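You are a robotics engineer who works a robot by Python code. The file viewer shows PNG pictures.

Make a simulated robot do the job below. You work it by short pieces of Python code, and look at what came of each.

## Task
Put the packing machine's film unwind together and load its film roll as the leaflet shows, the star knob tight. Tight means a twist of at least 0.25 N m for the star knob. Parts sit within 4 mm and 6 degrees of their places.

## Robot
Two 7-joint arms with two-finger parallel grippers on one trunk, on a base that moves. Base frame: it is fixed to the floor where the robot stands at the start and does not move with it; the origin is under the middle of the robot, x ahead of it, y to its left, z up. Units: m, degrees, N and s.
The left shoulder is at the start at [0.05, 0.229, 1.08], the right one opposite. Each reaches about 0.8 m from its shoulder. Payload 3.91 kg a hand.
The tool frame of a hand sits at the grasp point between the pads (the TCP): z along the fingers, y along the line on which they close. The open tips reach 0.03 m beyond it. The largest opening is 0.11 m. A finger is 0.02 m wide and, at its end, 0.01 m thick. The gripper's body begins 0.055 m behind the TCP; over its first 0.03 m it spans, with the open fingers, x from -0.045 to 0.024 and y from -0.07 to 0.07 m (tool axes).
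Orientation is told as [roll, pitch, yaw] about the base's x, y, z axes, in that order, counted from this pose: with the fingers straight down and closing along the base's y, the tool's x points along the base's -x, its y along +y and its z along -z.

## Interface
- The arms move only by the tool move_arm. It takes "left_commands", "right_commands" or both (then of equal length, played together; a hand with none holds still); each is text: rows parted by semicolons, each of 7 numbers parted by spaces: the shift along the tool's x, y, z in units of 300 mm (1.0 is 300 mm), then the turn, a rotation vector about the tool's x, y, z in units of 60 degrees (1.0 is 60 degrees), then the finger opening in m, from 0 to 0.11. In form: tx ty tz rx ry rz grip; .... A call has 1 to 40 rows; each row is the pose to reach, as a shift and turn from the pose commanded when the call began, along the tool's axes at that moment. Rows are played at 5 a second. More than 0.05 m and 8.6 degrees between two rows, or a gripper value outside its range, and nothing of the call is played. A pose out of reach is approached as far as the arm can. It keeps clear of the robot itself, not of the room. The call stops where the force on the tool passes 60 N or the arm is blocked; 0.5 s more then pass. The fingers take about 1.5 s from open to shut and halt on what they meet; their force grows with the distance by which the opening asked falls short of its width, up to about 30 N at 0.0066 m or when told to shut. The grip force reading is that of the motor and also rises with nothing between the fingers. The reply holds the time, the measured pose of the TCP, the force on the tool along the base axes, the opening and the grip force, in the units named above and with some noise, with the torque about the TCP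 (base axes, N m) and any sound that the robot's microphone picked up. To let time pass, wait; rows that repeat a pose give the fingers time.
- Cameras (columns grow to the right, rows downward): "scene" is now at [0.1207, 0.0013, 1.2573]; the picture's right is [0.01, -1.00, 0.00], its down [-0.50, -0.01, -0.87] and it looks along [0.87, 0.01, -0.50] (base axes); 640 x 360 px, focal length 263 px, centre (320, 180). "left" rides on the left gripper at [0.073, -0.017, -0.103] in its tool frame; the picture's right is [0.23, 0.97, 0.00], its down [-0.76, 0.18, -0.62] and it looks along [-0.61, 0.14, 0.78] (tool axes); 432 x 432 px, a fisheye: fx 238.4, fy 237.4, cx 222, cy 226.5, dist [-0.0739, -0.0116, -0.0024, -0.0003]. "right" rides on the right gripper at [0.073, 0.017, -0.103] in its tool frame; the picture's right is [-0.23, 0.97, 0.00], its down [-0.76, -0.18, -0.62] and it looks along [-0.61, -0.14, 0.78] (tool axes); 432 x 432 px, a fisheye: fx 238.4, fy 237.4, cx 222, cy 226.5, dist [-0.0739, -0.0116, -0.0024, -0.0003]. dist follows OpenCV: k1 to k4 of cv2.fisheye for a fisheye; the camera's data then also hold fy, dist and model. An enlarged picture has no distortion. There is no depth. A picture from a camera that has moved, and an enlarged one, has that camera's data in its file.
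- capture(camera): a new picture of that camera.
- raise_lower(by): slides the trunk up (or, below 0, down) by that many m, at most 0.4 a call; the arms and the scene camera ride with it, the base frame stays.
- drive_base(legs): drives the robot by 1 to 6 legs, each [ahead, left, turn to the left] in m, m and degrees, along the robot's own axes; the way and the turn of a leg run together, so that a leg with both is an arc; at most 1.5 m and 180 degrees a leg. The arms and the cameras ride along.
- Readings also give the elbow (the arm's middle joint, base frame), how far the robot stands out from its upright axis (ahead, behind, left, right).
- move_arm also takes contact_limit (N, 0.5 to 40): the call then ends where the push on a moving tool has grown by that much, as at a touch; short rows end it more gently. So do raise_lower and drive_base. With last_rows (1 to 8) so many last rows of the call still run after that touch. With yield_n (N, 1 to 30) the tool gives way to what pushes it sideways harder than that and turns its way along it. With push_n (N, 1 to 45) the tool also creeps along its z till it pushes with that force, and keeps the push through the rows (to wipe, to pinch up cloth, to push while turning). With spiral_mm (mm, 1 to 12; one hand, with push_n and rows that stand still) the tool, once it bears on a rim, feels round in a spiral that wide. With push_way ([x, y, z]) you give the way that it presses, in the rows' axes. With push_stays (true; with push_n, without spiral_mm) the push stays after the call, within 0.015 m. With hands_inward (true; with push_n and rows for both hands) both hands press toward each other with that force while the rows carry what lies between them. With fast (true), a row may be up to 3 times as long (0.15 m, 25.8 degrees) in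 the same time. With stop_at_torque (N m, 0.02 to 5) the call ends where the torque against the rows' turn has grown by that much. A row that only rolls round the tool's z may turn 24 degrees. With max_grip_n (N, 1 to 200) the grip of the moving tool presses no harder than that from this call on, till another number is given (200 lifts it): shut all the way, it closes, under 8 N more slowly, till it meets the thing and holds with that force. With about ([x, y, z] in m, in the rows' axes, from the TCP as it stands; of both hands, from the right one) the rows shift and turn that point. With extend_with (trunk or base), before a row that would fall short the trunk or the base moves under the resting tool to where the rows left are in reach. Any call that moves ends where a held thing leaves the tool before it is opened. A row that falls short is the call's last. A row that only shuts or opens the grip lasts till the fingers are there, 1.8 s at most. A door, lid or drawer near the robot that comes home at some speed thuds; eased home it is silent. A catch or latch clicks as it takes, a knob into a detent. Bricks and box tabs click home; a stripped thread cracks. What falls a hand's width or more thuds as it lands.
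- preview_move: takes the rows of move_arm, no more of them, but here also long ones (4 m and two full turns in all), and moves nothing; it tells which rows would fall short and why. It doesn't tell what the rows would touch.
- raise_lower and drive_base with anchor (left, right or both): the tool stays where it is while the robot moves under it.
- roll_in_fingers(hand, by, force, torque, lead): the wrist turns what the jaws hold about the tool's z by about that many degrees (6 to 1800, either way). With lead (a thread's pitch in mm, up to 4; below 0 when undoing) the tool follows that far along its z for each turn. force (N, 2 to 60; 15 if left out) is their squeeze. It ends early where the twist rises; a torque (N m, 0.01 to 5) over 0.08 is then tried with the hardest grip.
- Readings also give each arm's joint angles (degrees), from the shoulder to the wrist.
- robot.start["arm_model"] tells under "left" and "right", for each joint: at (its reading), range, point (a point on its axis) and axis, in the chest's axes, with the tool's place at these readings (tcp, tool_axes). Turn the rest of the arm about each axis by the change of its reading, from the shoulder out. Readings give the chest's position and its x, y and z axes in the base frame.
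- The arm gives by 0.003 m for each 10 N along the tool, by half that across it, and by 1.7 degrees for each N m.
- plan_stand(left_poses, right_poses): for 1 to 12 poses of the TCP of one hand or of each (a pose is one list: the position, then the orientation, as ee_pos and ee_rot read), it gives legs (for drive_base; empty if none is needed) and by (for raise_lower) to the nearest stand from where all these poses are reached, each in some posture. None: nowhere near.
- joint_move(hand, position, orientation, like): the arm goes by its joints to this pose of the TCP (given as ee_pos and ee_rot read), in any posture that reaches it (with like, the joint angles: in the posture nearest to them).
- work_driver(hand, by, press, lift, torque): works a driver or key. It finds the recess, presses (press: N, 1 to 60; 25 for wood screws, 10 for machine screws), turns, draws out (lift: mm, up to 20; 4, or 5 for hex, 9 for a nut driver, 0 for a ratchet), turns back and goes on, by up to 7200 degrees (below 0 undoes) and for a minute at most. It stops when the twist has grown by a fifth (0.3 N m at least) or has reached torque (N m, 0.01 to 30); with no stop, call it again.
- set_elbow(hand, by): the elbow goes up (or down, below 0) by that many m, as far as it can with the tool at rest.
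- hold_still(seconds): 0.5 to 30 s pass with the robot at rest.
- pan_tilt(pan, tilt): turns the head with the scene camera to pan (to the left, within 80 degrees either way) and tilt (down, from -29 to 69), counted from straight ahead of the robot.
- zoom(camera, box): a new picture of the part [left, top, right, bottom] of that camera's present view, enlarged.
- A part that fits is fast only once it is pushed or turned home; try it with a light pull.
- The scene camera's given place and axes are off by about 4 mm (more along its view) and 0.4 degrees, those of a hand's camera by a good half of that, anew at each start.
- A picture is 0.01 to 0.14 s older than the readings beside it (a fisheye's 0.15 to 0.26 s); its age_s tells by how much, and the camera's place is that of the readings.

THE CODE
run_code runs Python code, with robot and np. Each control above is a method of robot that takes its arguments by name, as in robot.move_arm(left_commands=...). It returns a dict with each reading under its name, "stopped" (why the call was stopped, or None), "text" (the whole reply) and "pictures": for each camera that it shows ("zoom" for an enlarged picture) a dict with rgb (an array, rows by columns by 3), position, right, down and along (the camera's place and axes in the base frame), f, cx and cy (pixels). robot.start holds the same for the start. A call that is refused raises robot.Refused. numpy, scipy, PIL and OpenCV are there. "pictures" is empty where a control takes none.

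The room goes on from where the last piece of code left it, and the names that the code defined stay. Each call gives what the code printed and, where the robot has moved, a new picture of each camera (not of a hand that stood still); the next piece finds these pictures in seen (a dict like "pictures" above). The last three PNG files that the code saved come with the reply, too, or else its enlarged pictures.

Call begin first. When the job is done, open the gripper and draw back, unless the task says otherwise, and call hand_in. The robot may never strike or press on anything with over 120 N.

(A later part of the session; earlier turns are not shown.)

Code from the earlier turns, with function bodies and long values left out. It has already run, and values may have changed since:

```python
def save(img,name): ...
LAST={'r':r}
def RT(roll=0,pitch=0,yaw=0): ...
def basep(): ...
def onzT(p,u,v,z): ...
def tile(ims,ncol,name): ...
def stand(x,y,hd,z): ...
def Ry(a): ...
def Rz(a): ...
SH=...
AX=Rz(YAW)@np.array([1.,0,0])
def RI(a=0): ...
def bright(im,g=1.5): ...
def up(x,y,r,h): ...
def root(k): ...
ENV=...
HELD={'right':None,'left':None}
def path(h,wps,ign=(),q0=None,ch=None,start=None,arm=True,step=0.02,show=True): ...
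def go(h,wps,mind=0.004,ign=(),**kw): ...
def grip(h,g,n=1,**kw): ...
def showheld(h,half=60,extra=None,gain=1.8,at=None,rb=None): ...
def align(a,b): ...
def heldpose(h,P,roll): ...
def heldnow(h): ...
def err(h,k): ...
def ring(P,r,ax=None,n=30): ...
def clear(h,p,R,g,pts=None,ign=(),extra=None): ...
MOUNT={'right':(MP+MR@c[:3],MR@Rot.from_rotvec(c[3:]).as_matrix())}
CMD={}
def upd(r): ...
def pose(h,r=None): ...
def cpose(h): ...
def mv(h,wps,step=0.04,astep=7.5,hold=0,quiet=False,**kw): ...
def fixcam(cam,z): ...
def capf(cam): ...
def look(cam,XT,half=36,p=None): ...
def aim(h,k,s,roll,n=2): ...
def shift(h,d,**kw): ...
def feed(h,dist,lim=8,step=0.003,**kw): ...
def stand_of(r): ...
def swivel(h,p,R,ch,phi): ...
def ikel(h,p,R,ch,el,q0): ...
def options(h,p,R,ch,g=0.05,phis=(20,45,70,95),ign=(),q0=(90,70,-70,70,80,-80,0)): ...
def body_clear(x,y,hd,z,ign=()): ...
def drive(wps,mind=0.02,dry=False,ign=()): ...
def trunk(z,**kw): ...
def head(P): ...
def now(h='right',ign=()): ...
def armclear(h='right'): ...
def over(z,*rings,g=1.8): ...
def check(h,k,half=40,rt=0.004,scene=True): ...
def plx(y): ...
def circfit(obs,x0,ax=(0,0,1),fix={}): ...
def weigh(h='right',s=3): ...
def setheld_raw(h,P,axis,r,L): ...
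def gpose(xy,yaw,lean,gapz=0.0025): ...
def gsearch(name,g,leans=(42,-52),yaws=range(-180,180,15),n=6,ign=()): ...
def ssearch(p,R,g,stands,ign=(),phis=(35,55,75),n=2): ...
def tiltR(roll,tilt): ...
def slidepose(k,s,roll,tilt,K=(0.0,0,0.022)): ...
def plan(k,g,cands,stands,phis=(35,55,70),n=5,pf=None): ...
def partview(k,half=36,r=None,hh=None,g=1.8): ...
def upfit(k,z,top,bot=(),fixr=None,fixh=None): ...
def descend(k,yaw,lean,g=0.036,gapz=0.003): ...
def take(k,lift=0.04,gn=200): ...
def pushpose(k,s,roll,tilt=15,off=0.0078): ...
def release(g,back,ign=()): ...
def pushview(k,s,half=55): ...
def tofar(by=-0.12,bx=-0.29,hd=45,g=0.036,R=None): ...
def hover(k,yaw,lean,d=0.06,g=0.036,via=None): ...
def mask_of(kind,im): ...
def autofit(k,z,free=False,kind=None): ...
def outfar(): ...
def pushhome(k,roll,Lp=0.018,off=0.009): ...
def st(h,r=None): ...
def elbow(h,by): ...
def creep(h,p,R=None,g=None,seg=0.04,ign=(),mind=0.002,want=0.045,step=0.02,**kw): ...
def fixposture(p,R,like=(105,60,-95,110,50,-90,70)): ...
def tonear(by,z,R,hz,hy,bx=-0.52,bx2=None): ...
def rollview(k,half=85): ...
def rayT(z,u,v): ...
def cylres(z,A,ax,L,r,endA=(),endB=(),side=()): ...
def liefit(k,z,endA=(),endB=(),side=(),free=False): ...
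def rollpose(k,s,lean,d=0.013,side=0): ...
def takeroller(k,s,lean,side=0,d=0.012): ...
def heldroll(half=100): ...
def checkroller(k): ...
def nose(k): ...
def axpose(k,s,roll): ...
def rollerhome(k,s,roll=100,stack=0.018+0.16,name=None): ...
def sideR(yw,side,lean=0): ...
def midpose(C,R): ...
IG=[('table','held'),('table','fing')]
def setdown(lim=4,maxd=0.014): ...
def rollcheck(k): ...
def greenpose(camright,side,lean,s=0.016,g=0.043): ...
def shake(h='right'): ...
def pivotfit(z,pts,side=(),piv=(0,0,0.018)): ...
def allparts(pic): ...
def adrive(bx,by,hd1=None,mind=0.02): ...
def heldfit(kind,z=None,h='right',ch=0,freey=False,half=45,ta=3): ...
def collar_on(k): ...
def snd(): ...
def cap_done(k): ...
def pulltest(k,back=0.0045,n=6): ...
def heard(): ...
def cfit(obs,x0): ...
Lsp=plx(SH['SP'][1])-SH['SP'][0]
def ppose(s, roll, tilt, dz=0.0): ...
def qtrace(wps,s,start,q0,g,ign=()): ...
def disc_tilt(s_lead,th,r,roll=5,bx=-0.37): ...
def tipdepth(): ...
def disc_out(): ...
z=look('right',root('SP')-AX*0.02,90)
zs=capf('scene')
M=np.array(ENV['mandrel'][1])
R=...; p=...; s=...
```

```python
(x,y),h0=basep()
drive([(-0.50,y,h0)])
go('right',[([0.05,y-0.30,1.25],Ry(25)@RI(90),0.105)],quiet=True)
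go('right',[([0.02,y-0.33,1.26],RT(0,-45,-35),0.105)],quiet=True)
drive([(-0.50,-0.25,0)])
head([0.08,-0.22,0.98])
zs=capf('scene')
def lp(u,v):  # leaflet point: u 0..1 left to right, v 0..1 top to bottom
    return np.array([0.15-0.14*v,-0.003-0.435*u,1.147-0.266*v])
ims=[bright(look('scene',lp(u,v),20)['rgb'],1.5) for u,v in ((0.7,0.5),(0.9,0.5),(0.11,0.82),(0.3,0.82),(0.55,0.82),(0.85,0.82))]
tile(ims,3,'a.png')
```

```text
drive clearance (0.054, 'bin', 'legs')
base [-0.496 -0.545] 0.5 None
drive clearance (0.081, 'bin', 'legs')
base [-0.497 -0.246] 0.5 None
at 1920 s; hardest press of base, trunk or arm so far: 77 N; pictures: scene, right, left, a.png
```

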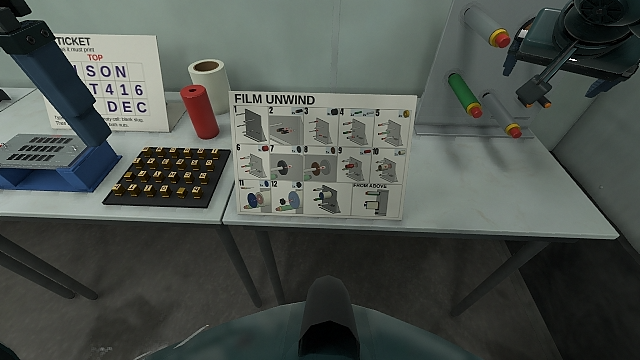

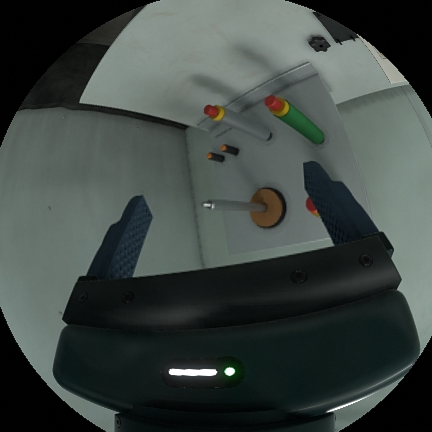

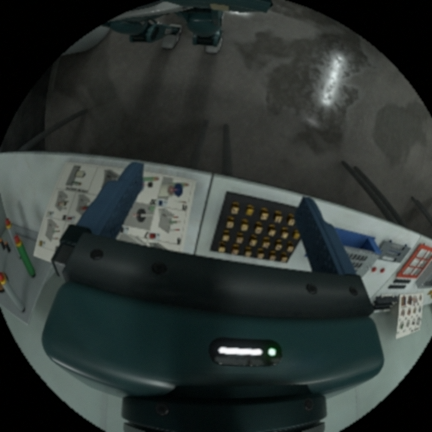

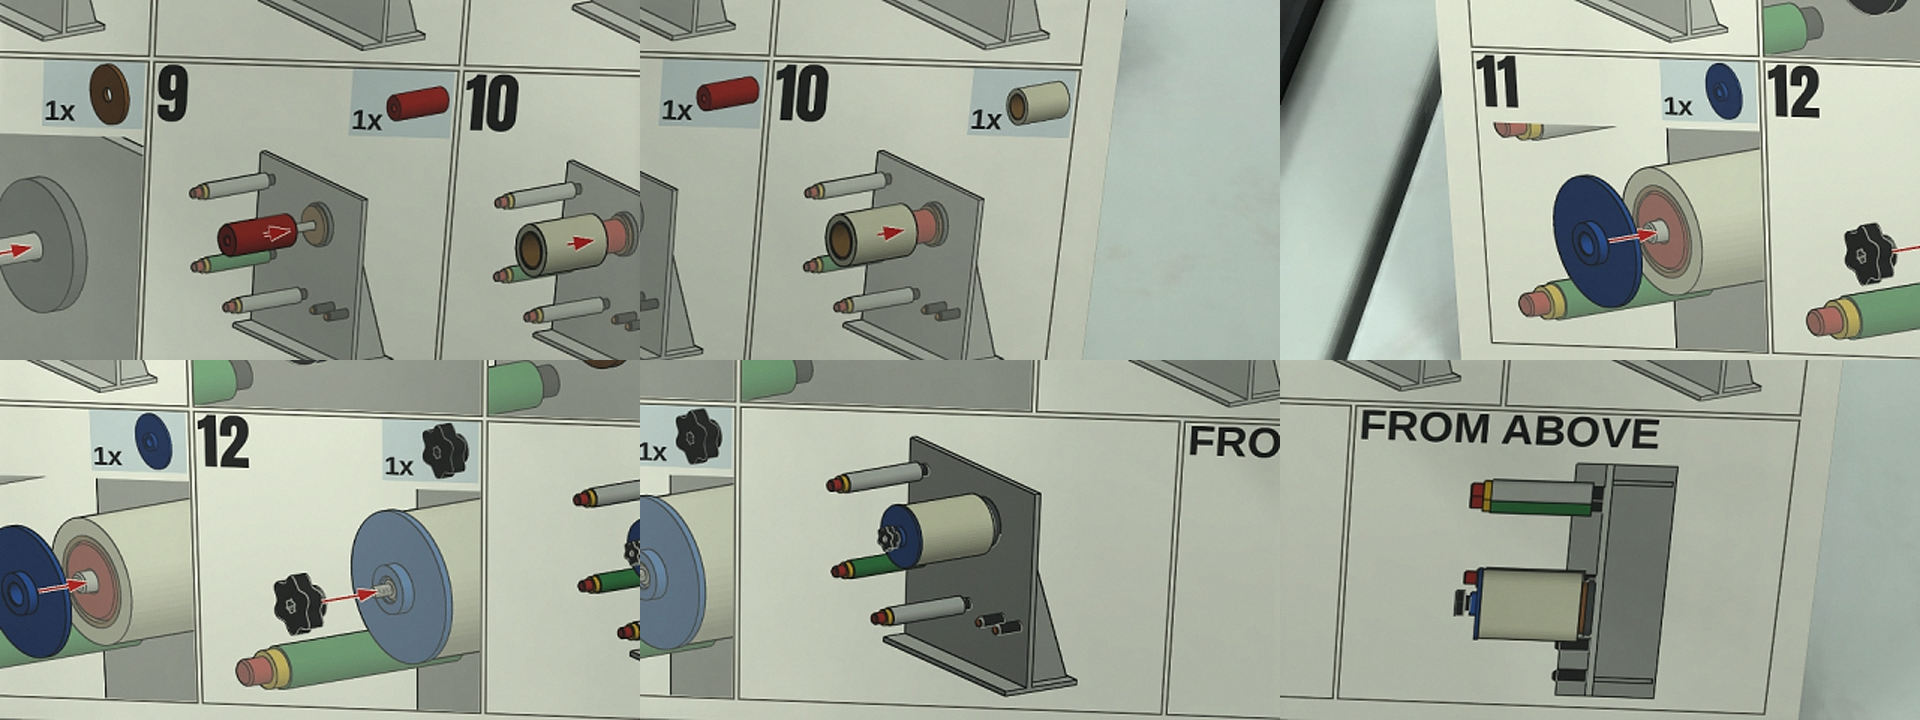

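```python
drive([(-0.50,0.04,0),(-0.50,0.04,44)])
try: drive([(-0.31,0.04,44)])
except Exception as e: print(e)
head([0.35,0.15,0.98]);st('right');now()
creep('right',[0.33,0.17,1.20],RT(0,-15,70),0.105,seg=0.06,want=0.05)
creep('right',[M[0],M[1],1.12],RT(0,0,120),0.105,seg=0.05,want=0.05)
upd(robot.hold_still(seconds=0.5))
z=look('right',[M[0],M[1],1.02],70);e=ENV['mandrel']
save(over(z,ring(e[1],e[3],[0,0,1]),ring(e[2],e[3],[0,0,1]),g=1.5),'a.png')
```

```text
drive clearance (0.0876, 'leaflet', 'right fing')
base [-0.507  0.044] 44.3 None
drive clearance (0.0685, 'leaflet', 'right upper')
base [-0.312  0.039] 44.3 None
right p [0.2932 0.1548 1.2634] z [ 0.7   0.11 -0.7 ] x [-0.69 -0.11 -0.71] F [ 0.1  0.1 -0.4] M [-0.01 -0.    0.01] gap 0.1048 gf 0.2 J [85, 56, -63, 113, 49, -108, 75] el [ 0.2  -0.14  1.28] 
clear now [(0.0687, 'leaflet', 'upper'), (0.0891, 'leaflet', 'fore'), (0.1022, 'lg1', 'upper')]
right p [0.3298 0.1702 1.1998] z [ 0.09  0.24 -0.97] x [-0.33 -0.91 -0.26] F [-0.3  1.   0.1] M [-0.03  0.01 -0.04] gap 0.1048 gf 0.1 J [84, 54, -62, 82, 83, -97, -1] el [ 0.2  -0.13  1.27] 
  arm (0.0627, 'leaflet', 'upper') chest 1.2854
right p [0.3356 0.1801 1.1198] z [-0. -0. -1.] x [ 0.5  -0.86  0.  ] F [-0.4  0.  -0.3] M [-0.01  0.02  0.02] gap 0.1048 gf 0.0 J [81, 45, -69, 69, 79, -101, -54] el [ 0.2  -0.08  1.26] 
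  arm (0.0479, 'leaflet', 'upper') chest 1.2854
at 1937 s; hardest press of base, trunk or arm so far: 77 N; pictures: scene, right, left, a.png
```

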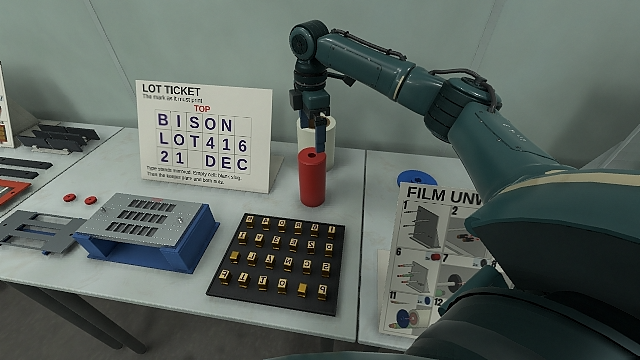

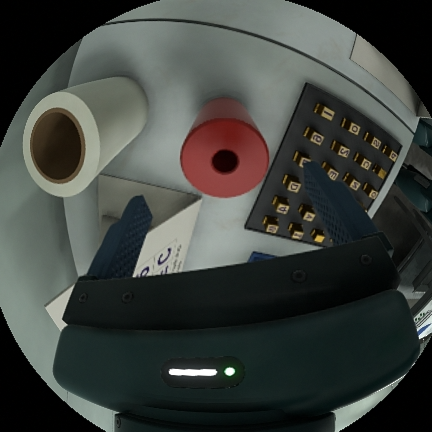

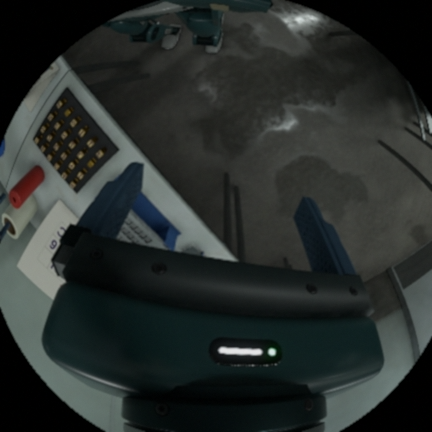

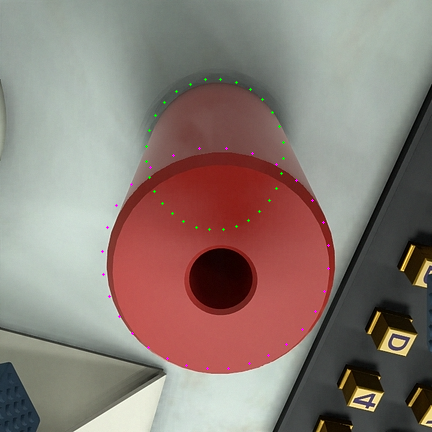

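```python
c=cfit([(z,[(184,280),(258,280),(221,245),(221,315)])],[0.335,0.18,1.036,0.012]) if False else None
pts=np.array([onzT(z,u,v,1.036) for u,v in [(184.5,280),(257.5,280),(221,245),(221,315)]]);print(pts,pts.mean(0))
autofit('mandrel',z,kind='red')
M=pts.mean(0);ENV['mandrel']=up(M[0],M[1],0.0375,0.156)
elbow('right',0.05)
creep('right',[M[0],M[1],1.08],RT(0,0,120),0.105,seg=0.05,want=0.05)
creep('right',[M[0],M[1],1.036-0.014],RT(0,0,120),0.105,seg=0.06,want=0.05,step=0.008,contact_limit=8)
upd(robot.hold_still(seconds=0.5))
z=look('right',[M[0],M[1],1.02],100);e=ENV['mandrel']
save(over(z,ring(e[2],0.012,[0,0,1]),ring(e[2],e[3],[0,0,1]),g=1.5),'a.png')
```

```text
[[0.3446 0.1859 1.036 ]
 [0.321  0.1788 1.036 ]
 [0.3363 0.1711 1.036 ]
 [0.329  0.1946 1.036 ]] [0.3327 0.1826 1.036 ]
mandrel [0.3333 0.1812 0.0375 0.156 ] rms px 0.7
right p [0.3356 0.1801 1.1198] z [ 0.  0. -1.] x [ 0.5  -0.87  0.  ] F [-0.3  0.1 -0.5] M [-0.03  0.03  0.  ] gap 0.1048 gf 0.1 J [97, 47, -97, 69, 95, -90, -54] el [ 0.2  -0.09  1.31] 
right p [0.3326 0.1826 1.0801] z [ 0.  0. -1.] x [ 0.5  -0.87  0.  ] F [-0.5 -0.1 -1.1] M [0.01 0.   0.01] gap 0.1048 gf 0.1 J [93, 47, -97, 70, 94, -86, -53] el [ 0.2  -0.09  1.29] 
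  arm (0.0806, 'leaflet', 'upper') chest 1.285
right p [0.3326 0.1826 1.0216] z [ 0.  0. -1.] x [ 0.5  -0.87  0.  ] F [ 0.1 -0.3 -0.3] M [-0.01  0.01 -0.02] gap 0.1048 gf 0.2 J [87, 46, -99, 68, 92, -79, -53] el [ 0.2  -0.08  1.27] 
  arm (0.0595, 'leaflet', 'upper') chest 1.2856
at 1942 s; hardest press of base, trunk or arm so far: 77 N; pictures: scene, right, a.png
```

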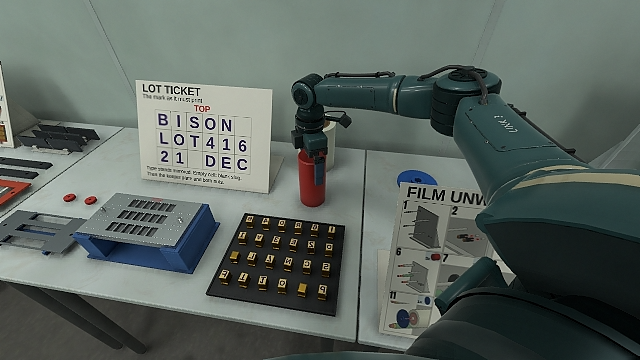

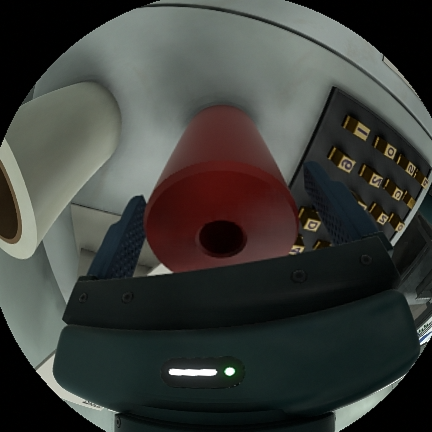

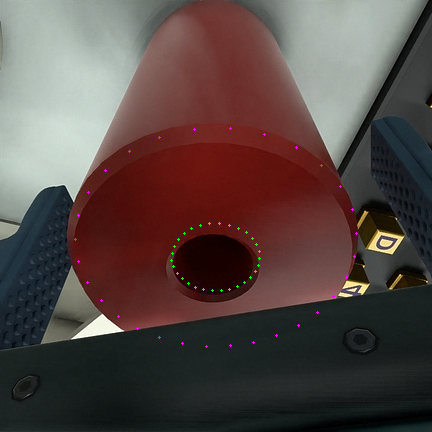

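```python
R=RT(0,0,120);cam1=np.array([0.3356,0.1801,1.1198])+R@MOUNT['right'][0];d1=M-cam1
for zz in (1.034,1.036,1.038,1.04):
    p2=np.mean([onzT(z,u,v,zz) for u,v in [(165,265),(259,264),(212,226),(212,302)]],0);p1=cam1+d1*(zz-cam1[2])/d1[2]
    print(zz,p1.round(4),p2.round(4),np.linalg.norm(p1-p2).round(4))
```

```text
1.034 [0.3325 0.1834 1.034 ] [0.3324 0.1869 1.034 ] 0.0035
1.036 [0.3327 0.1826 1.036 ] [0.3329 0.1852 1.036 ] 0.0027
1.038 [0.333  0.1818 1.038 ] [0.3334 0.1836 1.038 ] 0.0018
1.04 [0.3333 0.181  1.04  ] [0.3339 0.1819 1.04  ] 0.0011
at 1942 s; hardest press of base, trunk or arm so far: 77 N; pictures: none, as the robot has not moved
```

```python
ENV['mandrel']=up(0.3335,0.1811,0.0375,0.16)
mv('right',[([0.3335,0.1811,1.025],RT(0,0,120))],hold=2,quiet=True)
F0=weigh(s=1)
z=take('mandrel',lift=0.02)
F1=weigh(s=1.5)
z,im=showheld('right',110,at=pose('right')[0]+[0,0,-0.01]);save(im,'a.png')
```

```text
mean F [0.12 0.29 0.1 ] M [0.021 0.009 0.01 ]
right p [0.3336 0.1812 1.0248] z [-0.  0. -1.] x [ 0.5  -0.87 -0.  ] F [-0.1  0.6 -0.1] M [-0.14  0.02 -0.03] gap 0.0745 gf 30.1 J [87, 46, -99, 68, 92, -79, -53] el [ 0.2  -0.08  1.27] 
raw in-hand [0.0003 0.0001 0.1448] [0.0017 0.     1.    ]
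right p [0.3335 0.1814 1.0444] z [-0.  0. -1.] x [ 0.5  -0.87 -0.  ] F [-0.1 -0.3 -4.5] M [ 0.02  0.01 -0.01] gap 0.0745 gf 30.2 J [89, 46, -98, 69, 92, -82, -53] el [ 0.2  -0.08  1.28] 
  arm (0.0668, 'leaflet', 'upper') chest 1.2856
mean F [-0.25 -0.44 -4.6 ] M [-0.008  0.007  0.   ]
at 1949 s; hardest press of base, trunk or arm so far: 77 N; pictures: scene, right, a.png
```

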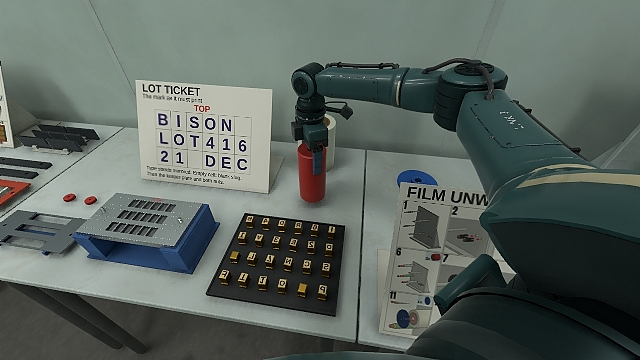

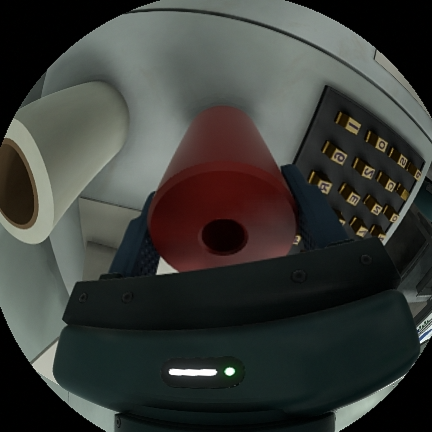

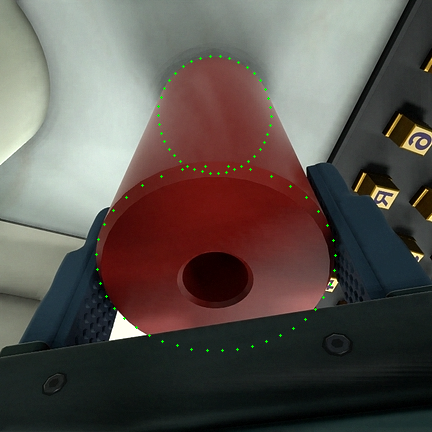

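```python
p,R=cpose('right')
go('right',[(p+[0.01,-0.01,0.015],R),(p+[0.0,0.0,-0.005],R),(p+[0.01,-0.01,0.015],R),(p+[0.0,0.0,-0.005],R),(p,R)],step=0.025,hold=2,ign=IG)
w=[([0.335,0.16,1.20],R),([0.34,0.10,1.25],Rz(30)@Ry(55)@RI(90)),([0.33,0.06,1.28],Rz(35)@RI(90))]
path('right',w,ign=IG)
(x,y),hd=basep()
o,c=qtrace(w,(x,y,hd,1.285),(p,R),LAST['r']['right_joint angles'],0.075,IG);print(o[::2].round(0))
```

```text
right p [0.3332 0.1812 1.0445] z [-0.  0. -1.] x [ 0.5  -0.87 -0.  ] F [ 0.6 -0.  -3.9] M [0.01 0.   0.02] gap 0.0745 gf 30.4 J [89, 47, -98, 70, 93, -81, -53] el [ 0.2  -0.09  1.28] 
path 21 [(0.0403, ('tray', 'held'), 0), (0.0625, ('roll', 'fing'), 0), (0.071, ('roll', 'held'), 8)] ikerr 0 margin 13 q [ 106.   100.1 -105.2  130.9    0.8  -39.6   -3.4]
[[  91.   47.  -98.   69.   93.  -84.  -54.    0.]
 [  95.   48.  -97.   70.   94.  -88.  -54.    0.]
 [  99.   49.  -96.   70.   95.  -93.  -54.    0.]
 [ 103.   49.  -95.   70.   96.  -97.  -55.    0.]
 [ 106.   54.  -94.   78.   93.  -96.  -53.    0.]
 [ 108.   64.  -92.   92.   85.  -88.  -48.    0.]
 [ 110.   74.  -91.  105.   76.  -81.  -45.    0.]
 [ 109.   82.  -91.  115.   65.  -70.  -41.    0.]
 [ 107.   90.  -93.  123.   50.  -58.  -35.    0.]
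 [ 105.   96.  -97.  128.   30.  -47.  -23.    0.]
 [ 106.  100. -105.  130.    1.  -39.   -3.    0.]]
at 1950 s; hardest press of base, trunk or arm so far: 77 N; pictures: scene
```

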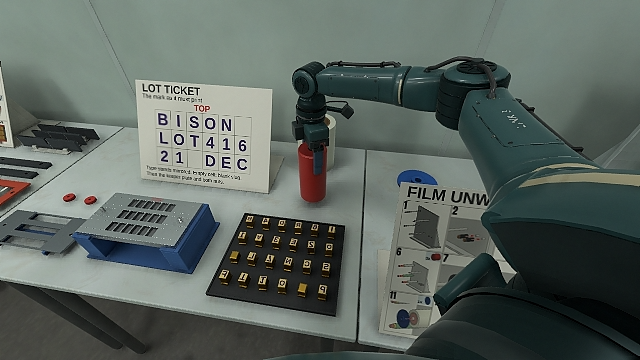

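```python
for end,yw in (([0.34,0.24,1.28],44),([0.38,0.20,1.28],35),([0.36,0.26,1.28],44)):
    w=[([0.335,0.18,1.20],R),([0.34,0.20,1.25],Rz(35)@Ry(55)@RI(90)),(end,Rz(yw)@RI(90))]
    path('right',w,ign=IG)
    o,c=qtrace(w,(x,y,hd,1.285),(p,R),LAST['r']['right_joint angles'],0.075,IG);print(o[-1].round(0),np.abs(o[:,5]).min(),o[:,1].max())
```

```text
path 21 [(0.0403, ('tray', 'held'), 0), (0.0584, ('ticket', 'held'), 17), (0.0625, ('roll', 'fing'), 0)] ikerr 0 margin 16 q [ 87.7  67.  -87.9 112.4  -0.7 -44.8  -0.4]
[ 87.  67. -88. 112.  -1. -44.  -0.   0.] 44.1 67.6
path 21 [(0.0403, ('tray', 'held'), 0), (0.0538, ('ticket', 'held'), 17), (0.0625, ('roll', 'fing'), 0)] ikerr 0 margin 16 q [ 90.1  69.8 -90.9 110.1  -0.9 -48.8   1. ]
[ 90.  70. -91. 109.  -1. -48.   1.   0.] 48.1 70.0
path 21 [(0.0403, ('tray', 'held'), 0), (0.0461, ('ticket', 'held'), 17), (0.0625, ('roll', 'fing'), 0)] ikerr 0 margin 16 q [ 86.5  62.8 -86.3 105.7  -0.4 -42.3  -1.4]
[ 86.  63. -86. 105.  -0. -42.  -2.   0.] 41.5 64.3
at 1950 s; hardest press of base, trunk or arm so far: 77 N; pictures: none, as the robot has not moved
```

```python
w=[([0.335,0.175,1.21],R),([0.34,0.18,1.26],Rz(33)@Ry(55)@RI(90)),([0.37,0.19,1.29],Rz(36)@RI(90))]
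go('right',w,step=0.015,astep=4,hold=2,ign=IG)
upd(robot.hold_still(seconds=1))
p,R=pose('right');z,im=showheld('right',110,at=p+R[:,2]*0.01);save(im,'a.png');now()
```

```text
right p [0.3704 0.1899 1.2897] z [ 0.81  0.59 -0.  ] x [ 0.59 -0.81  0.  ] F [-0.   0.4 -4.4] M [-0.18  0.23  0.01] gap 0.0745 gf 30.2 J [94, 72, -93, 113, 1, -48, 0] el [ 0.17 -0.22  1.29] 
clear now [(0.0782, 'leaflet', 'upper'), (0.0939, 'leaflet', 'fore'), (0.103, 'ticket', 'held')]
at 1959 s; hardest press of base, trunk or arm so far: 77 N; pictures: scene, right, a.png
```

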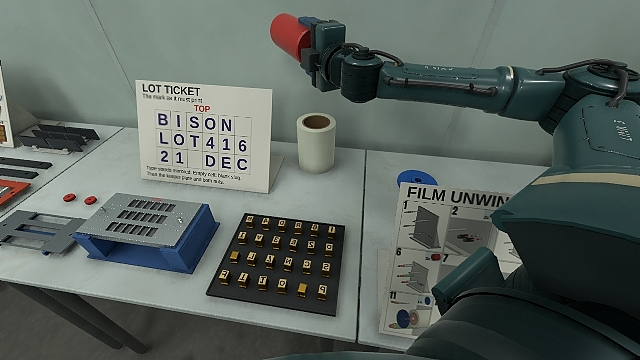

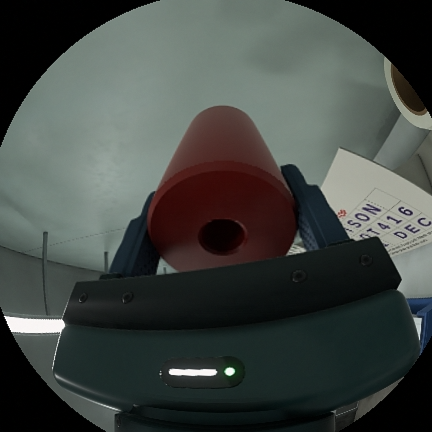

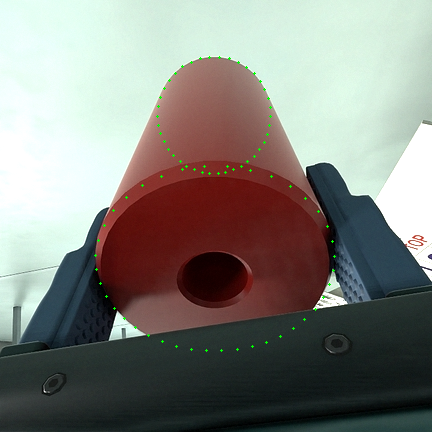

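```python
drive([(-0.53,0.04,44),(-0.53,0.04,0)])
(x,y),hd=basep()
go('right',[([x+0.53,y-0.26,1.27],RI(90))],step=0.02,astep=5,quiet=True)
drive([(-0.53,-0.52,0)])
head([0.25,-0.78,1.15])
go('right',[heldpose('right',SH['SP']-AX*0.04,90)],step=0.015,hold=2)
aim('right','SP',-0.02,90)
p,R=pose('right');z,im=showheld('right',100,extra=np.vstack([ring(SH['SP'],0.005),ring(root('SP')-AX*0.02,0.045)]),at=p+R[:,2]*0.08)
zs=look('scene',SH['SP']-AX*0.03,50)
tile([im,over(zs,ring(heldnow('right')[0],0.0375),ring(SH['SP'],0.005),g=1.5)[:,104:536]],2,'a.png')
```

```text
drive clearance (0.073, 'leaflet', 'right body')
base [-0.522  0.038] -0.9 None
drive clearance (0.0517, 'kS1', 'right held')
base [-0.531 -0.527] 0.5 None
right p [ 0.0165 -0.7885  1.1906] z [ 1.    0.01 -0.  ] x [ 0.01 -1.    0.01] F [-0.6 -0.2 -3.8] M [ 0.01  0.3  -0.03] gap 0.0744 gf 30.0 J [79, 67, -97, 125, -20, -60, 13] el [-0.34 -1.03  1.26] 
  SP: depth -20.0 mm, to plate 231.9; lateral y,z [-0.  -0.4] angle y,z [-0.05 -0.2 ]
at 1976 s; hardest press of base, trunk or arm so far: 77 N; pictures: scene, right, left, a.png
```

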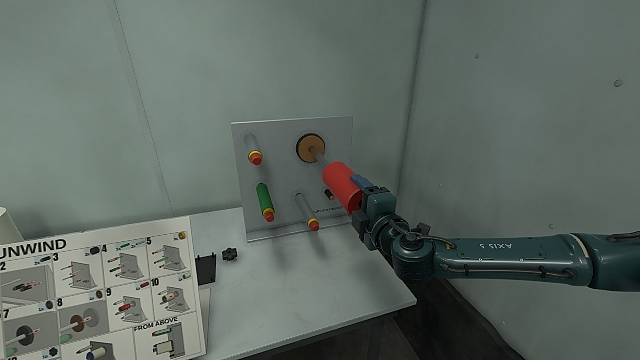

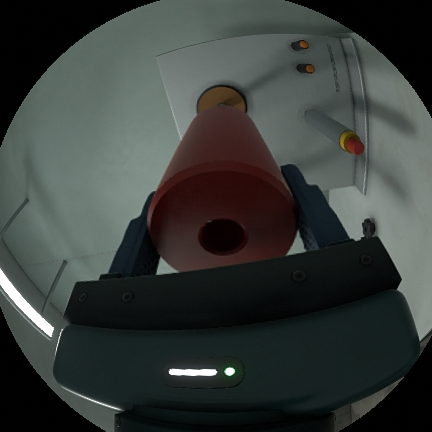

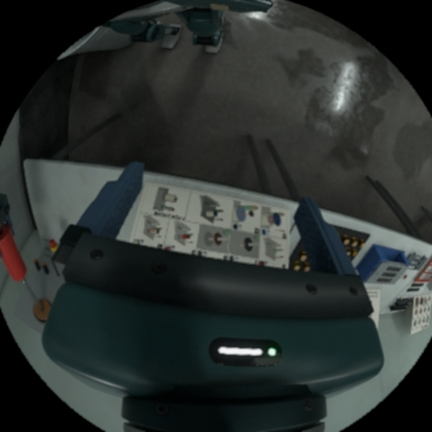

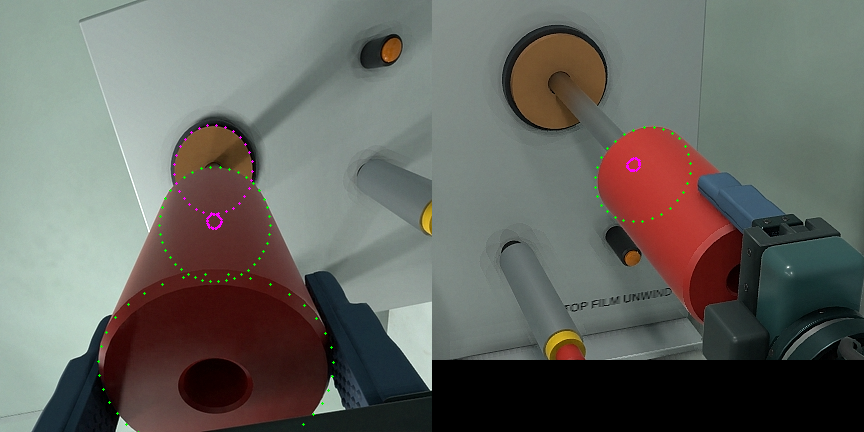

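```python
feed('right',0.034,6,0.002);s,lat=err('right','SP')
if not LAST['r']['stopped']:
    feed('right',0.036,8,0.002);s,lat=err('right','SP')
zs=look('scene',SH['SP'],50);save(bright(zs['rgb'],1.3),'a.png')
```

```text
right p [ 0.0701 -0.7886  1.1899] z [ 1.    0.01 -0.  ] x [ 0.01 -1.   -0.  ] F [-0.1  0.1 -4.6] M [ 0.03  0.28 -0.01] gap 0.0744 gf 29.7 J [81, 61, -97, 113, -19, -54, 15] el [-0.31 -1.02  1.25] 
  SP: depth 14.1 mm, to plate 197.9; lateral y,z [-0.2 -0.2] angle y,z [-0.05 -0.2 ]
right p [ 0.1061 -0.7883  1.1901] z [ 1.    0.01 -0.  ] x [ 0.01 -1.    0.  ] F [-0.3  1.8 -3.4] M [0.02 0.26 0.13] gap 0.0744 gf 30.0 J [81, 56, -96, 104, -18, -50, 15] el [-0.29 -1.    1.25] 
  SP: depth 50.1 mm, to plate 161.9; lateral y,z [ 0.2 -0. ] angle y,z [ 0.15 -0.2 ]
at 1984 s; hardest press of base, trunk or arm so far: 77 N; pictures: scene, right, a.png
```

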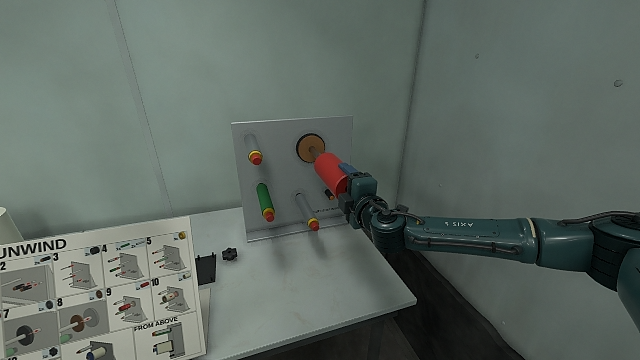

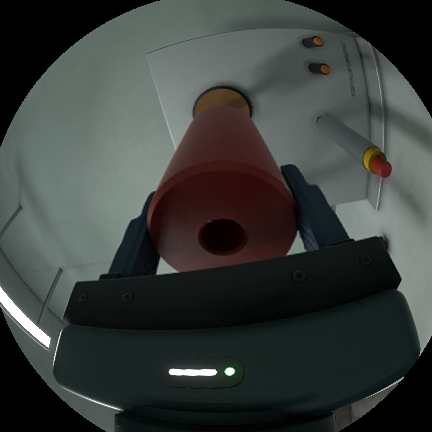

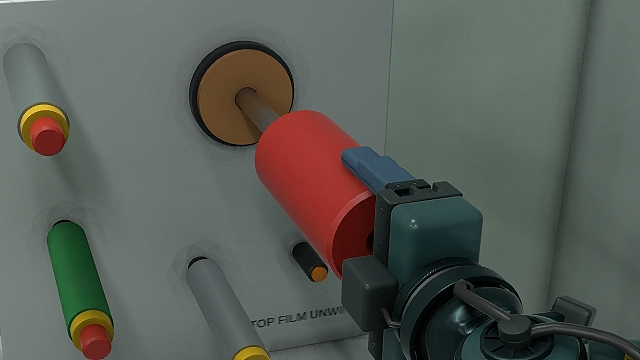

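```python
shift('right',[0,0.0005,0],quiet=True)
feed('right',0.07,10,0.004);s,lat=err('right','SP')
assert not LAST['r']['stopped']
feed('right',Lsp-0.026-s,10,0.003);s,lat=err('right','SP')
if not LAST['r']['stopped']:
    feed('right',0.014,12,0.001);s,lat=err('right','SP');print(heard())
upd(robot.hold_still(seconds=0.5))
p,R=pose('right');z,im=showheld('right',100,at=p+R[:,2]*0.01)
zs=look('scene',SH['SP']+AX*0.09,45)
tile([im,bright(zs['rgb'],1.3)[:,104:536]],2,'a.png')
```

```text
right p [ 0.1762 -0.7874  1.1903] z [ 1.    0.01 -0.  ] x [ 0.01 -1.   -0.  ] F [ 0.9  1.9 -5.7] M [-0.01  0.28  0.08] gap 0.0744 gf 30.3 J [83, 47, -96, 86, -17, -41, 17] el [-0.25 -0.96  1.25] 
  SP: depth 120.2 mm, to plate 91.7; lateral y,z [-0.   0.2] angle y,z [-0.05 -0.2 ]
right p [ 0.2418 -0.7863  1.1899] z [1.   0.01 0.  ] x [ 0.01 -1.    0.  ] F [-0.4  1.1 -0.8] M [ 0.05  0.34 -0.01] gap 0.0744 gf 30.0 J [82, 35, -93, 64, -20, -31, 20] el [-0.22 -0.92  1.24] 
  SP: depth 185.7 mm, to plate 26.2; lateral y,z [0.9 0.5] angle y,z [0.15 0.1 ]
right p [ 0.2489 -0.7845  1.1887] z [ 1.    0.01 -0.  ] x [ 0.01 -1.    0.  ] F [-3.1  0.3 -0.5] M [-0.02 -0.07 -0.11] gap 0.0744 gf 30.0 J [82, 34, -93, 61, -20, -29, 20] el [-0.21 -0.91  1.24] stopped in row 13 (right hand): the force on the tool changed by as much as was asked; the commanded pose now 
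  SP: depth 192.9 mm, to plate 19.1; lateral y,z [ 2.5 -0.9] angle y,z [0.05 0.  ]
[]
at 1997 s; hardest press of base, trunk or arm so far: 77 N; pictures: scene, right, a.png
```

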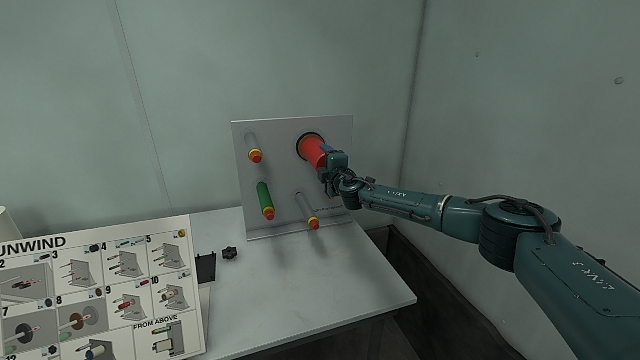

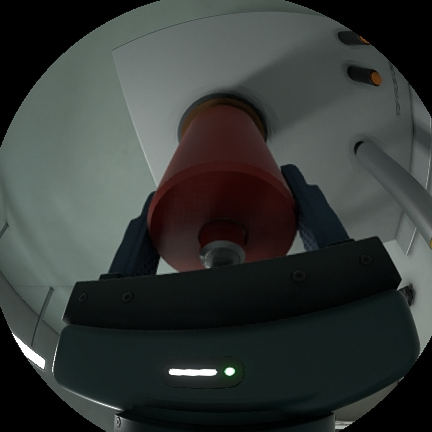

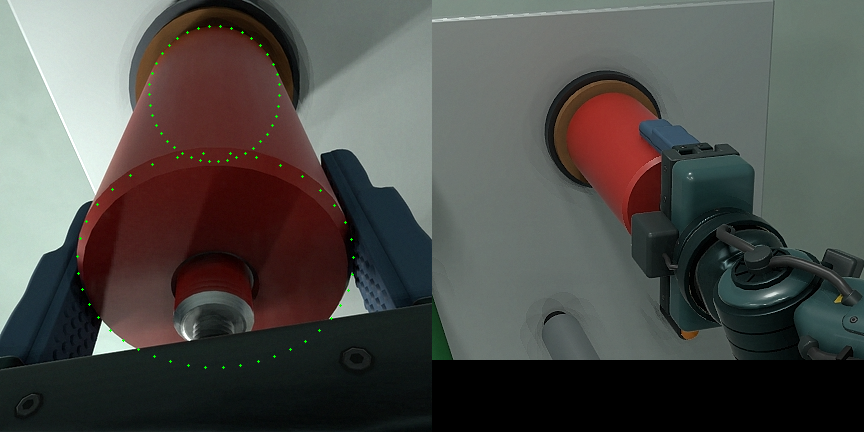

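```python
feed('right',0.004,12,0.0005);print(heard())
p,R=cpose('right');mv('right',[(p-AX*0.002,R)],hold=2,quiet=True)
grip('right',0.105);HELD['right']=None;CMD.clear()
ENV['mand']=('cyl',root('SP')-AX*0.18,root('SP')-AX*0.02,0.0375)
p,R=cpose('right');go('right',[(p-AX*0.15,R)],step=0.015,mind=0.001,hold=2)
upd(robot.hold_still(seconds=0.5))
z=look('right',root('SP')-AX*0.17,70)
save(over(z,ring(root('SP')-AX*0.18,0.0345),ring(SH['SP'],0.005),g=1.5),'a.png')
C=np.array(ENV['roll'][1]);ENV['roll']=up(C[0],C[1],0.0605,0.16)
for s in ((-0.293,0.258,43,1.283),(-0.293,0.20,43,1.283),(-0.29,0.32,43,1.283)):
    for psi in (0,20,35):
        p=np.array([C[0]+0.049*np.cos(np.radians(psi)),C[1]+0.049*np.sin(np.radians(psi)),1.015]);R=RT(0,0,90+psi)
        o=[options('right',p+[0,0,dz],R,stand(*s),0.05,phis=(55,),ign=('roll',),q0=(90,40,-115,60,95,-60,-40)) for dz in (0,0.08)]
        print(s,psi,[(a[0][1].tolist(),a[0][2],a[0][3][0]) if a else None for a in o],clear('right',p,R,0.05,None,('roll',))[0])
```

```text
right p [ 0.249  -0.7845  1.1887] z [1.   0.02 0.  ] x [ 0.02 -1.    0.  ] F [-11.9   1.1  -2.2] M [ 0.08 -0.    0.03] gap 0.0745 gf 29.9 J [82, 34, -92, 60, -21, -28, 21] el [-0.21 -0.91  1.24] 
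[]
right p [ 0.2508 -0.7869  1.1897] z [1.   0.02 0.  ] x [ 0.02 -1.    0.  ] F [ 0.4 -0.  -0.3] M [-0.04  0.02 -0.01] gap 0.1047 gf 0.0 J [82, 34, -92, 60, -21, -28, 20] el [-0.21 -0.91  1.24] 
right p [ 0.1019 -0.7879  1.1902] z [1.   0.02 0.  ] x [ 0.02 -1.    0.  ] F [-0.1 -0.2  0.2] M [ 0.04 -0.    0.02] gap 0.1047 gf 0.1 J [81, 57, -94, 106, -17, -50, 13] el [-0.29 -1.    1.24] 
(-0.293, 0.258, 43, 1.283) 0 [None, None] (0.016, 'wall', 'body')
(-0.293, 0.258, 43, 1.283) 20 [None, None] (0.0127, 'wall', 'body')
(-0.293, 0.258, 43, 1.283) 35 [None, None] (0.0206, 'wall', 'body')
(-0.293, 0.2, 43, 1.283) 0 [None, None] (0.016, 'wall', 'body')
(-0.293, 0.2, 43, 1.283) 20 [None, None] (0.0127, 'wall', 'body')
(-0.293, 0.2, 43, 1.283) 35 [None, None] (0.0206, 'wall', 'body')
(-0.29, 0.32, 43, 1.283) 0 [None, None] (0.016, 'wall', 'body')
(-0.29, 0.32, 43, 1.283) 20 [None, None] (0.0127, 'wall', 'body')
(-0.29, 0.32, 43, 1.283) 35 [None, None] (0.0206, 'wall', 'body')
at 2005 s; hardest press of base, trunk or arm so far: 77 N; pictures: scene, right, a.png
```

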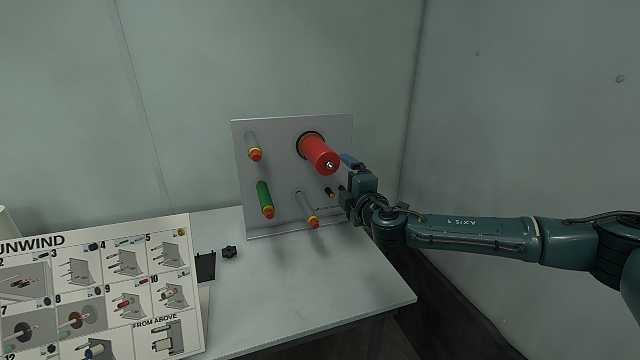

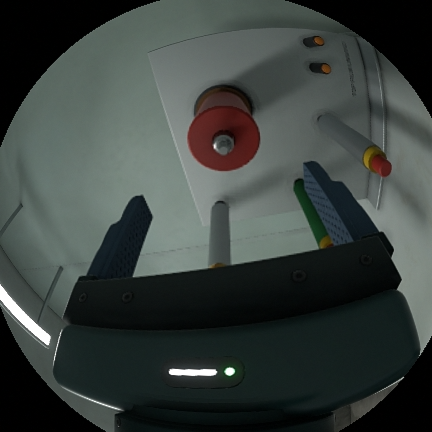

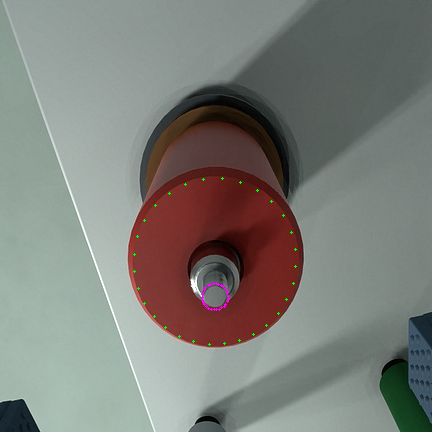

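```python
go('right',[([0.05,-0.78,1.24],RI(90),0.05)],step=0.02,quiet=True)
(x,y),hd=basep()
go('right',[([0.03,y-0.30,1.25],Ry(25)@RI(90),0.05)],quiet=True)
go('right',[([0.00,y-0.33,1.26],RT(0,-45,-35),0.05)],quiet=True)
drive([(-0.52,0.22,0),(-0.52,0.22,43)])
try: drive([(-0.293,0.22,43)])
except Exception as e: print(e)
head([0.45,0.2,0.98]);st('right');now()
creep('right',[0.40,0.22,1.20],RT(0,-15,60),0.05,seg=0.06,want=0.05)
creep('right',[0.44,0.20,1.12],RT(0,0,90),0.05,seg=0.05,want=0.05)
upd(robot.hold_still(seconds=0.5))
e=ENV['roll'];z=look('right',e[2],90)
save(over(z,ring(e[2],0.038,[0,0,1]),ring(e[2],e[3],[0,0,1]),g=1.2),'a.png')
```

```text
drive clearance (0.092, 'bin', 'legs')
base [-0.517  0.209] 42.8 None
drive clearance (0.0959, 'leaflet', 'right upper')
base [-0.296  0.22 ] 42.8 None
right p [0.3206 0.3342 1.2605] z [ 0.7   0.09 -0.71] x [-0.7  -0.08 -0.71] F [-0.1 -0.1  0.5] M [0.01 0.01 0.  ] gap 0.0498 gf 0.1 J [97, 57, -77, 109, 54, -101, 78] el [0.2  0.03 1.3 ] 
clear now [(0.0955, 'leaflet', 'upper'), (0.1199, 'leaflet', 'fore'), (0.1557, 'lg1', 'upper')]
right p [0.3998 0.2201 1.2   ] z [ 0.13  0.23 -0.97] x [-0.49 -0.83 -0.26] F [ 0.1  0.  -0.2] M [0.01 0.   0.01] gap 0.0498 gf 0.1 J [91, 70, -72, 79, 89, -94, -8] el [ 0.18 -0.03  1.29] 
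  arm (0.0749, 'leaflet', 'upper') chest 1.2789
right p [0.4399 0.2    1.1203] z [-0. -0. -1.] x [ 0. -1.  0.] F [-0.9 -0.1  0.2] M [ 0.   -0.01 -0.01] gap 0.0498 gf 0.1 J [87, 59, -78, 58, 84, -97, -49] el [0.2  0.02 1.28] 
  arm (0.0705, 'leaflet', 'upper') chest 1.2823
at 2030 s; hardest press of base, trunk or arm so far: 77 N; pictures: scene, right, left, a.png
```

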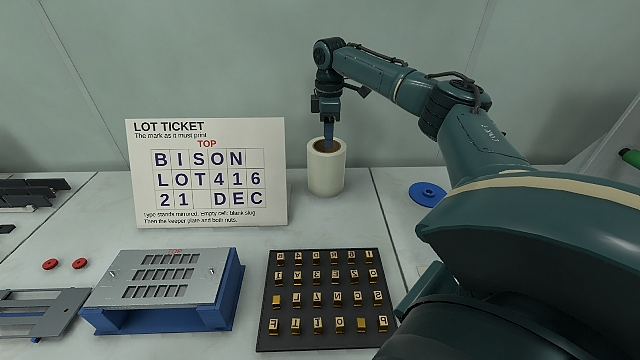

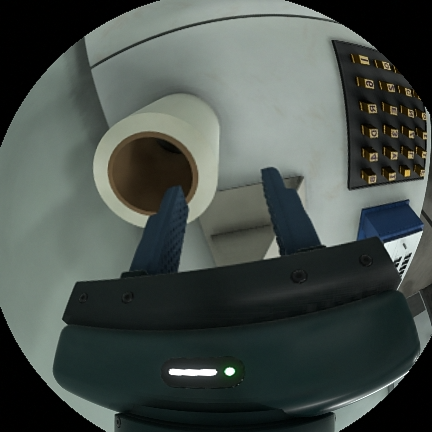

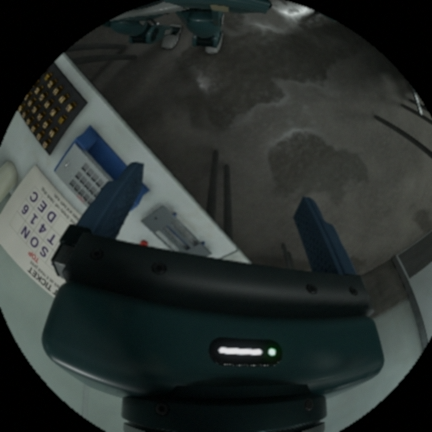

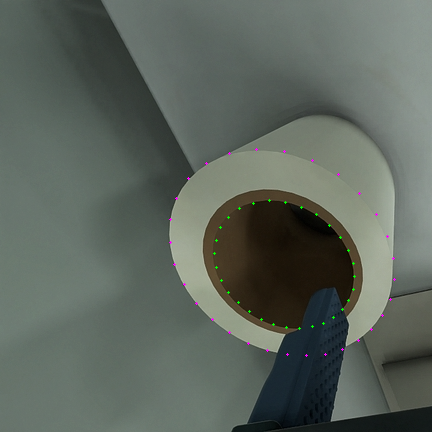

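```python
elbow('right',0.03)
C=np.array(ENV['roll'][1]);R=RT(0,0,90)
creep('right',[C[0]-0.049,C[1],1.085],R,0.05,seg=0.05,want=0.05)
creep('right',[C[0]-0.049,C[1],1.008],R,0.05,seg=0.08,want=0.05,step=0.008,contact_limit=8,ign=('roll',))
assert not LAST['r']['stopped']
grip('right',0.0,max_grip_n=200)
setheld_raw('right',C,[0,0,-1],0.0605,0.16);ENV.pop('roll')
p,R=cpose('right')
creep('right',p+[0,0,0.018],ign=IG,step=0.006,mind=-0.002)
F=weigh(s=1)
z,im=showheld('right',110,at=C+[0,0,0.15]);save(im,'a.png')
```

```text
right p [0.4399 0.2    1.1203] z [-0. -0. -1.] x [-0. -1.  0.] F [-0.5  0.4 -0.2] M [-0.01 -0.01  0.03] gap 0.0498 gf 0.1 J [101, 59, -102, 58, 96, -91, -49] el [0.2  0.02 1.31] 
right p [0.4562 0.1993 1.085 ] z [-0. -0. -1.] x [ 0. -1.  0.] F [-0.2  0.3 -0.5] M [ 0.01 -0.01 -0.01] gap 0.0498 gf 0.1 J [95, 56, -101, 50, 97, -87, -53] el [0.2  0.03 1.29] 
  arm (0.0854, 'leaflet', 'upper') chest 1.2767
right p [0.4561 0.1997 1.0079] z [-0. -0. -1.] x [ 0. -1.  0.] F [0.3 0.4 0.3] M [-0.01 -0.   -0.01] gap 0.0498 gf 0.1 J [85, 54, -100, 48, 97, -78, -54] el [0.21 0.04 1.26] 
  arm (0.0615, 'leaflet', 'upper') chest 1.2767
right p [0.4561 0.1997 1.0079] z [ 0. -0. -1.] x [ 0. -1.  0.] F [0.2 1.1 0.4] M [ 0.04 -0.17  0.14] gap 0.0228 gf 29.9 J [85, 54, -100, 48, 97, -78, -54] el [0.21 0.04 1.26] 
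right p [0.4558 0.1996 1.0257] z [-0.  0. -1.] x [-0. -1.  0.] F [-0.3  0.1 -9.3] M [0.02 0.47 0.01] gap 0.0223 gf 30.0 J [90, 56, -103, 50, 99, -79, -53] el [0.21 0.04 1.27] 
  arm (0.0685, 'leaflet', 'upper') chest 1.2758
mean F [ 0.   0.  -9.6] M [-0.013  0.46  -0.02 ]
at 2039 s; hardest press of base, trunk or arm so far: 77 N; pictures: scene, right, a.png
```

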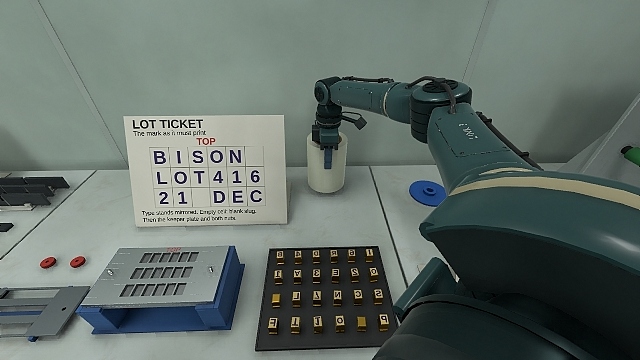

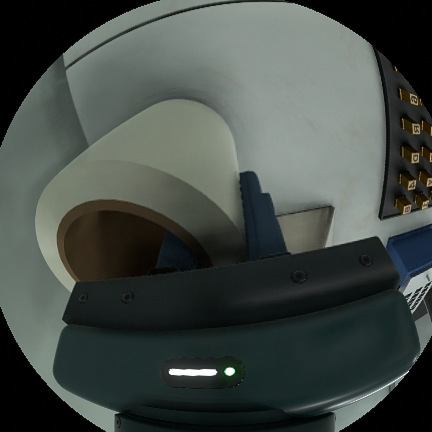

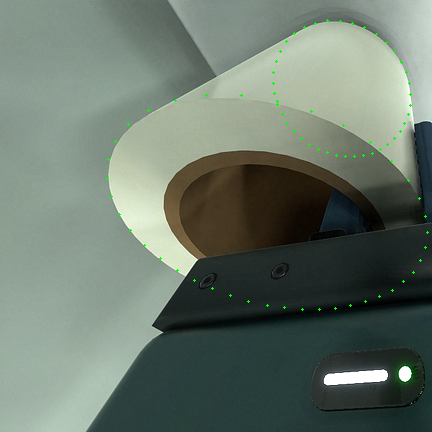

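```python
p,R=cpose('right')
creep('right',[0.365-0.049,0.175,p[2]],R,ign=IG,step=0.012,mind=0.002,want=0.04)
p,R=cpose('right');mv('right',[(p-[0,0,0.010],R)],step=0.004,hold=2,quiet=True)
setdown(7,0.014)
c,a=heldnow('right');print('roll at',c)
grip('right',0.05);HELD['right']=None
ENV['roll']=up(c[0],c[1],0.0605,0.16)
p,R=cpose('right');creep('right',[p[0],p[1],1.10],R,0.05,seg=0.1,step=0.012,ign=('roll',),want=0.04)
psi=35;u=np.array([np.cos(np.radians(psi)),np.sin(np.radians(psi)),0]);R=RT(0,0,90+psi)
creep('right',np.array([c[0],c[1],1.11])+u*0.049,R,0.05,seg=0.06,want=0.05)
upd(robot.hold_still(seconds=0.5))
e=ENV['roll'];z=look('right',e[2],90)
save(over(z,ring(e[2],0.038,[0,0,1]),ring(e[2],e[3],[0,0,1]),g=1.2),'a.png')
```

```text
right p [0.3158 0.1749 1.0255] z [-0. -0. -1.] x [-0. -1.  0.] F [ -0.5  -0.3 -10. ] M [ 0.02  0.46 -0.01] gap 0.0223 gf 30.3 J [92, 79, -104, 98, 88, -78, -27] el [ 0.16 -0.08  1.28] 
  arm (0.0658, 'leaflet', 'upper') chest 1.28
right p [0.3168 0.1746 1.0074] z [ 0. -0. -1.] x [ 0. -1.  0.] F [ 0.2 -0.8 -7.5] M [-0.06  0.46  0.01] gap 0.0223 gf 30.0 J [90, 78, -104, 98, 88, -76, -27] el [ 0.16 -0.07  1.28] stopped in row 11 (right hand): the force on the tool changed by as much as was asked; the commanded pose now 
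roll at [0.3657 0.1741 0.8795]
right p [0.3157 0.1747 1.0074] z [-0. -0. -1.] x [-0. -1.  0.] F [ 0.  -0.3  0.9] M [-0.    0.01 -0.01] gap 0.0496 gf 0.1 J [89, 78, -104, 97, 88, -76, -27] el [ 0.16 -0.08  1.27] 
right p [0.3151 0.1747 1.1006] z [-0. -0. -1.] x [-0. -1.  0.] F [1.  0.6 0.4] M [-0.01  0.01 -0.01] gap 0.0496 gf 0.0 J [97, 80, -96, 100, 91, -91, -27] el [ 0.16 -0.08  1.29] 
  arm (0.0754, 'leaflet', 'upper') chest 1.2802
right p [0.4056 0.2021 1.1101] z [ 0. -0. -1.] x [ 0.57 -0.82  0.01] F [ 0.4  0.3 -0.7] M [ 0.02 -0.01  0.  ] gap 0.0496 gf 0.1 J [95, 65, -95, 72, 92, -91, -76] el [ 0.19 -0.01  1.3 ] 
  arm (0.0824, 'leaflet', 'upper') chest 1.283
at 2054 s; hardest press of base, trunk or arm so far: 77 N; pictures: scene, right, a.png
```

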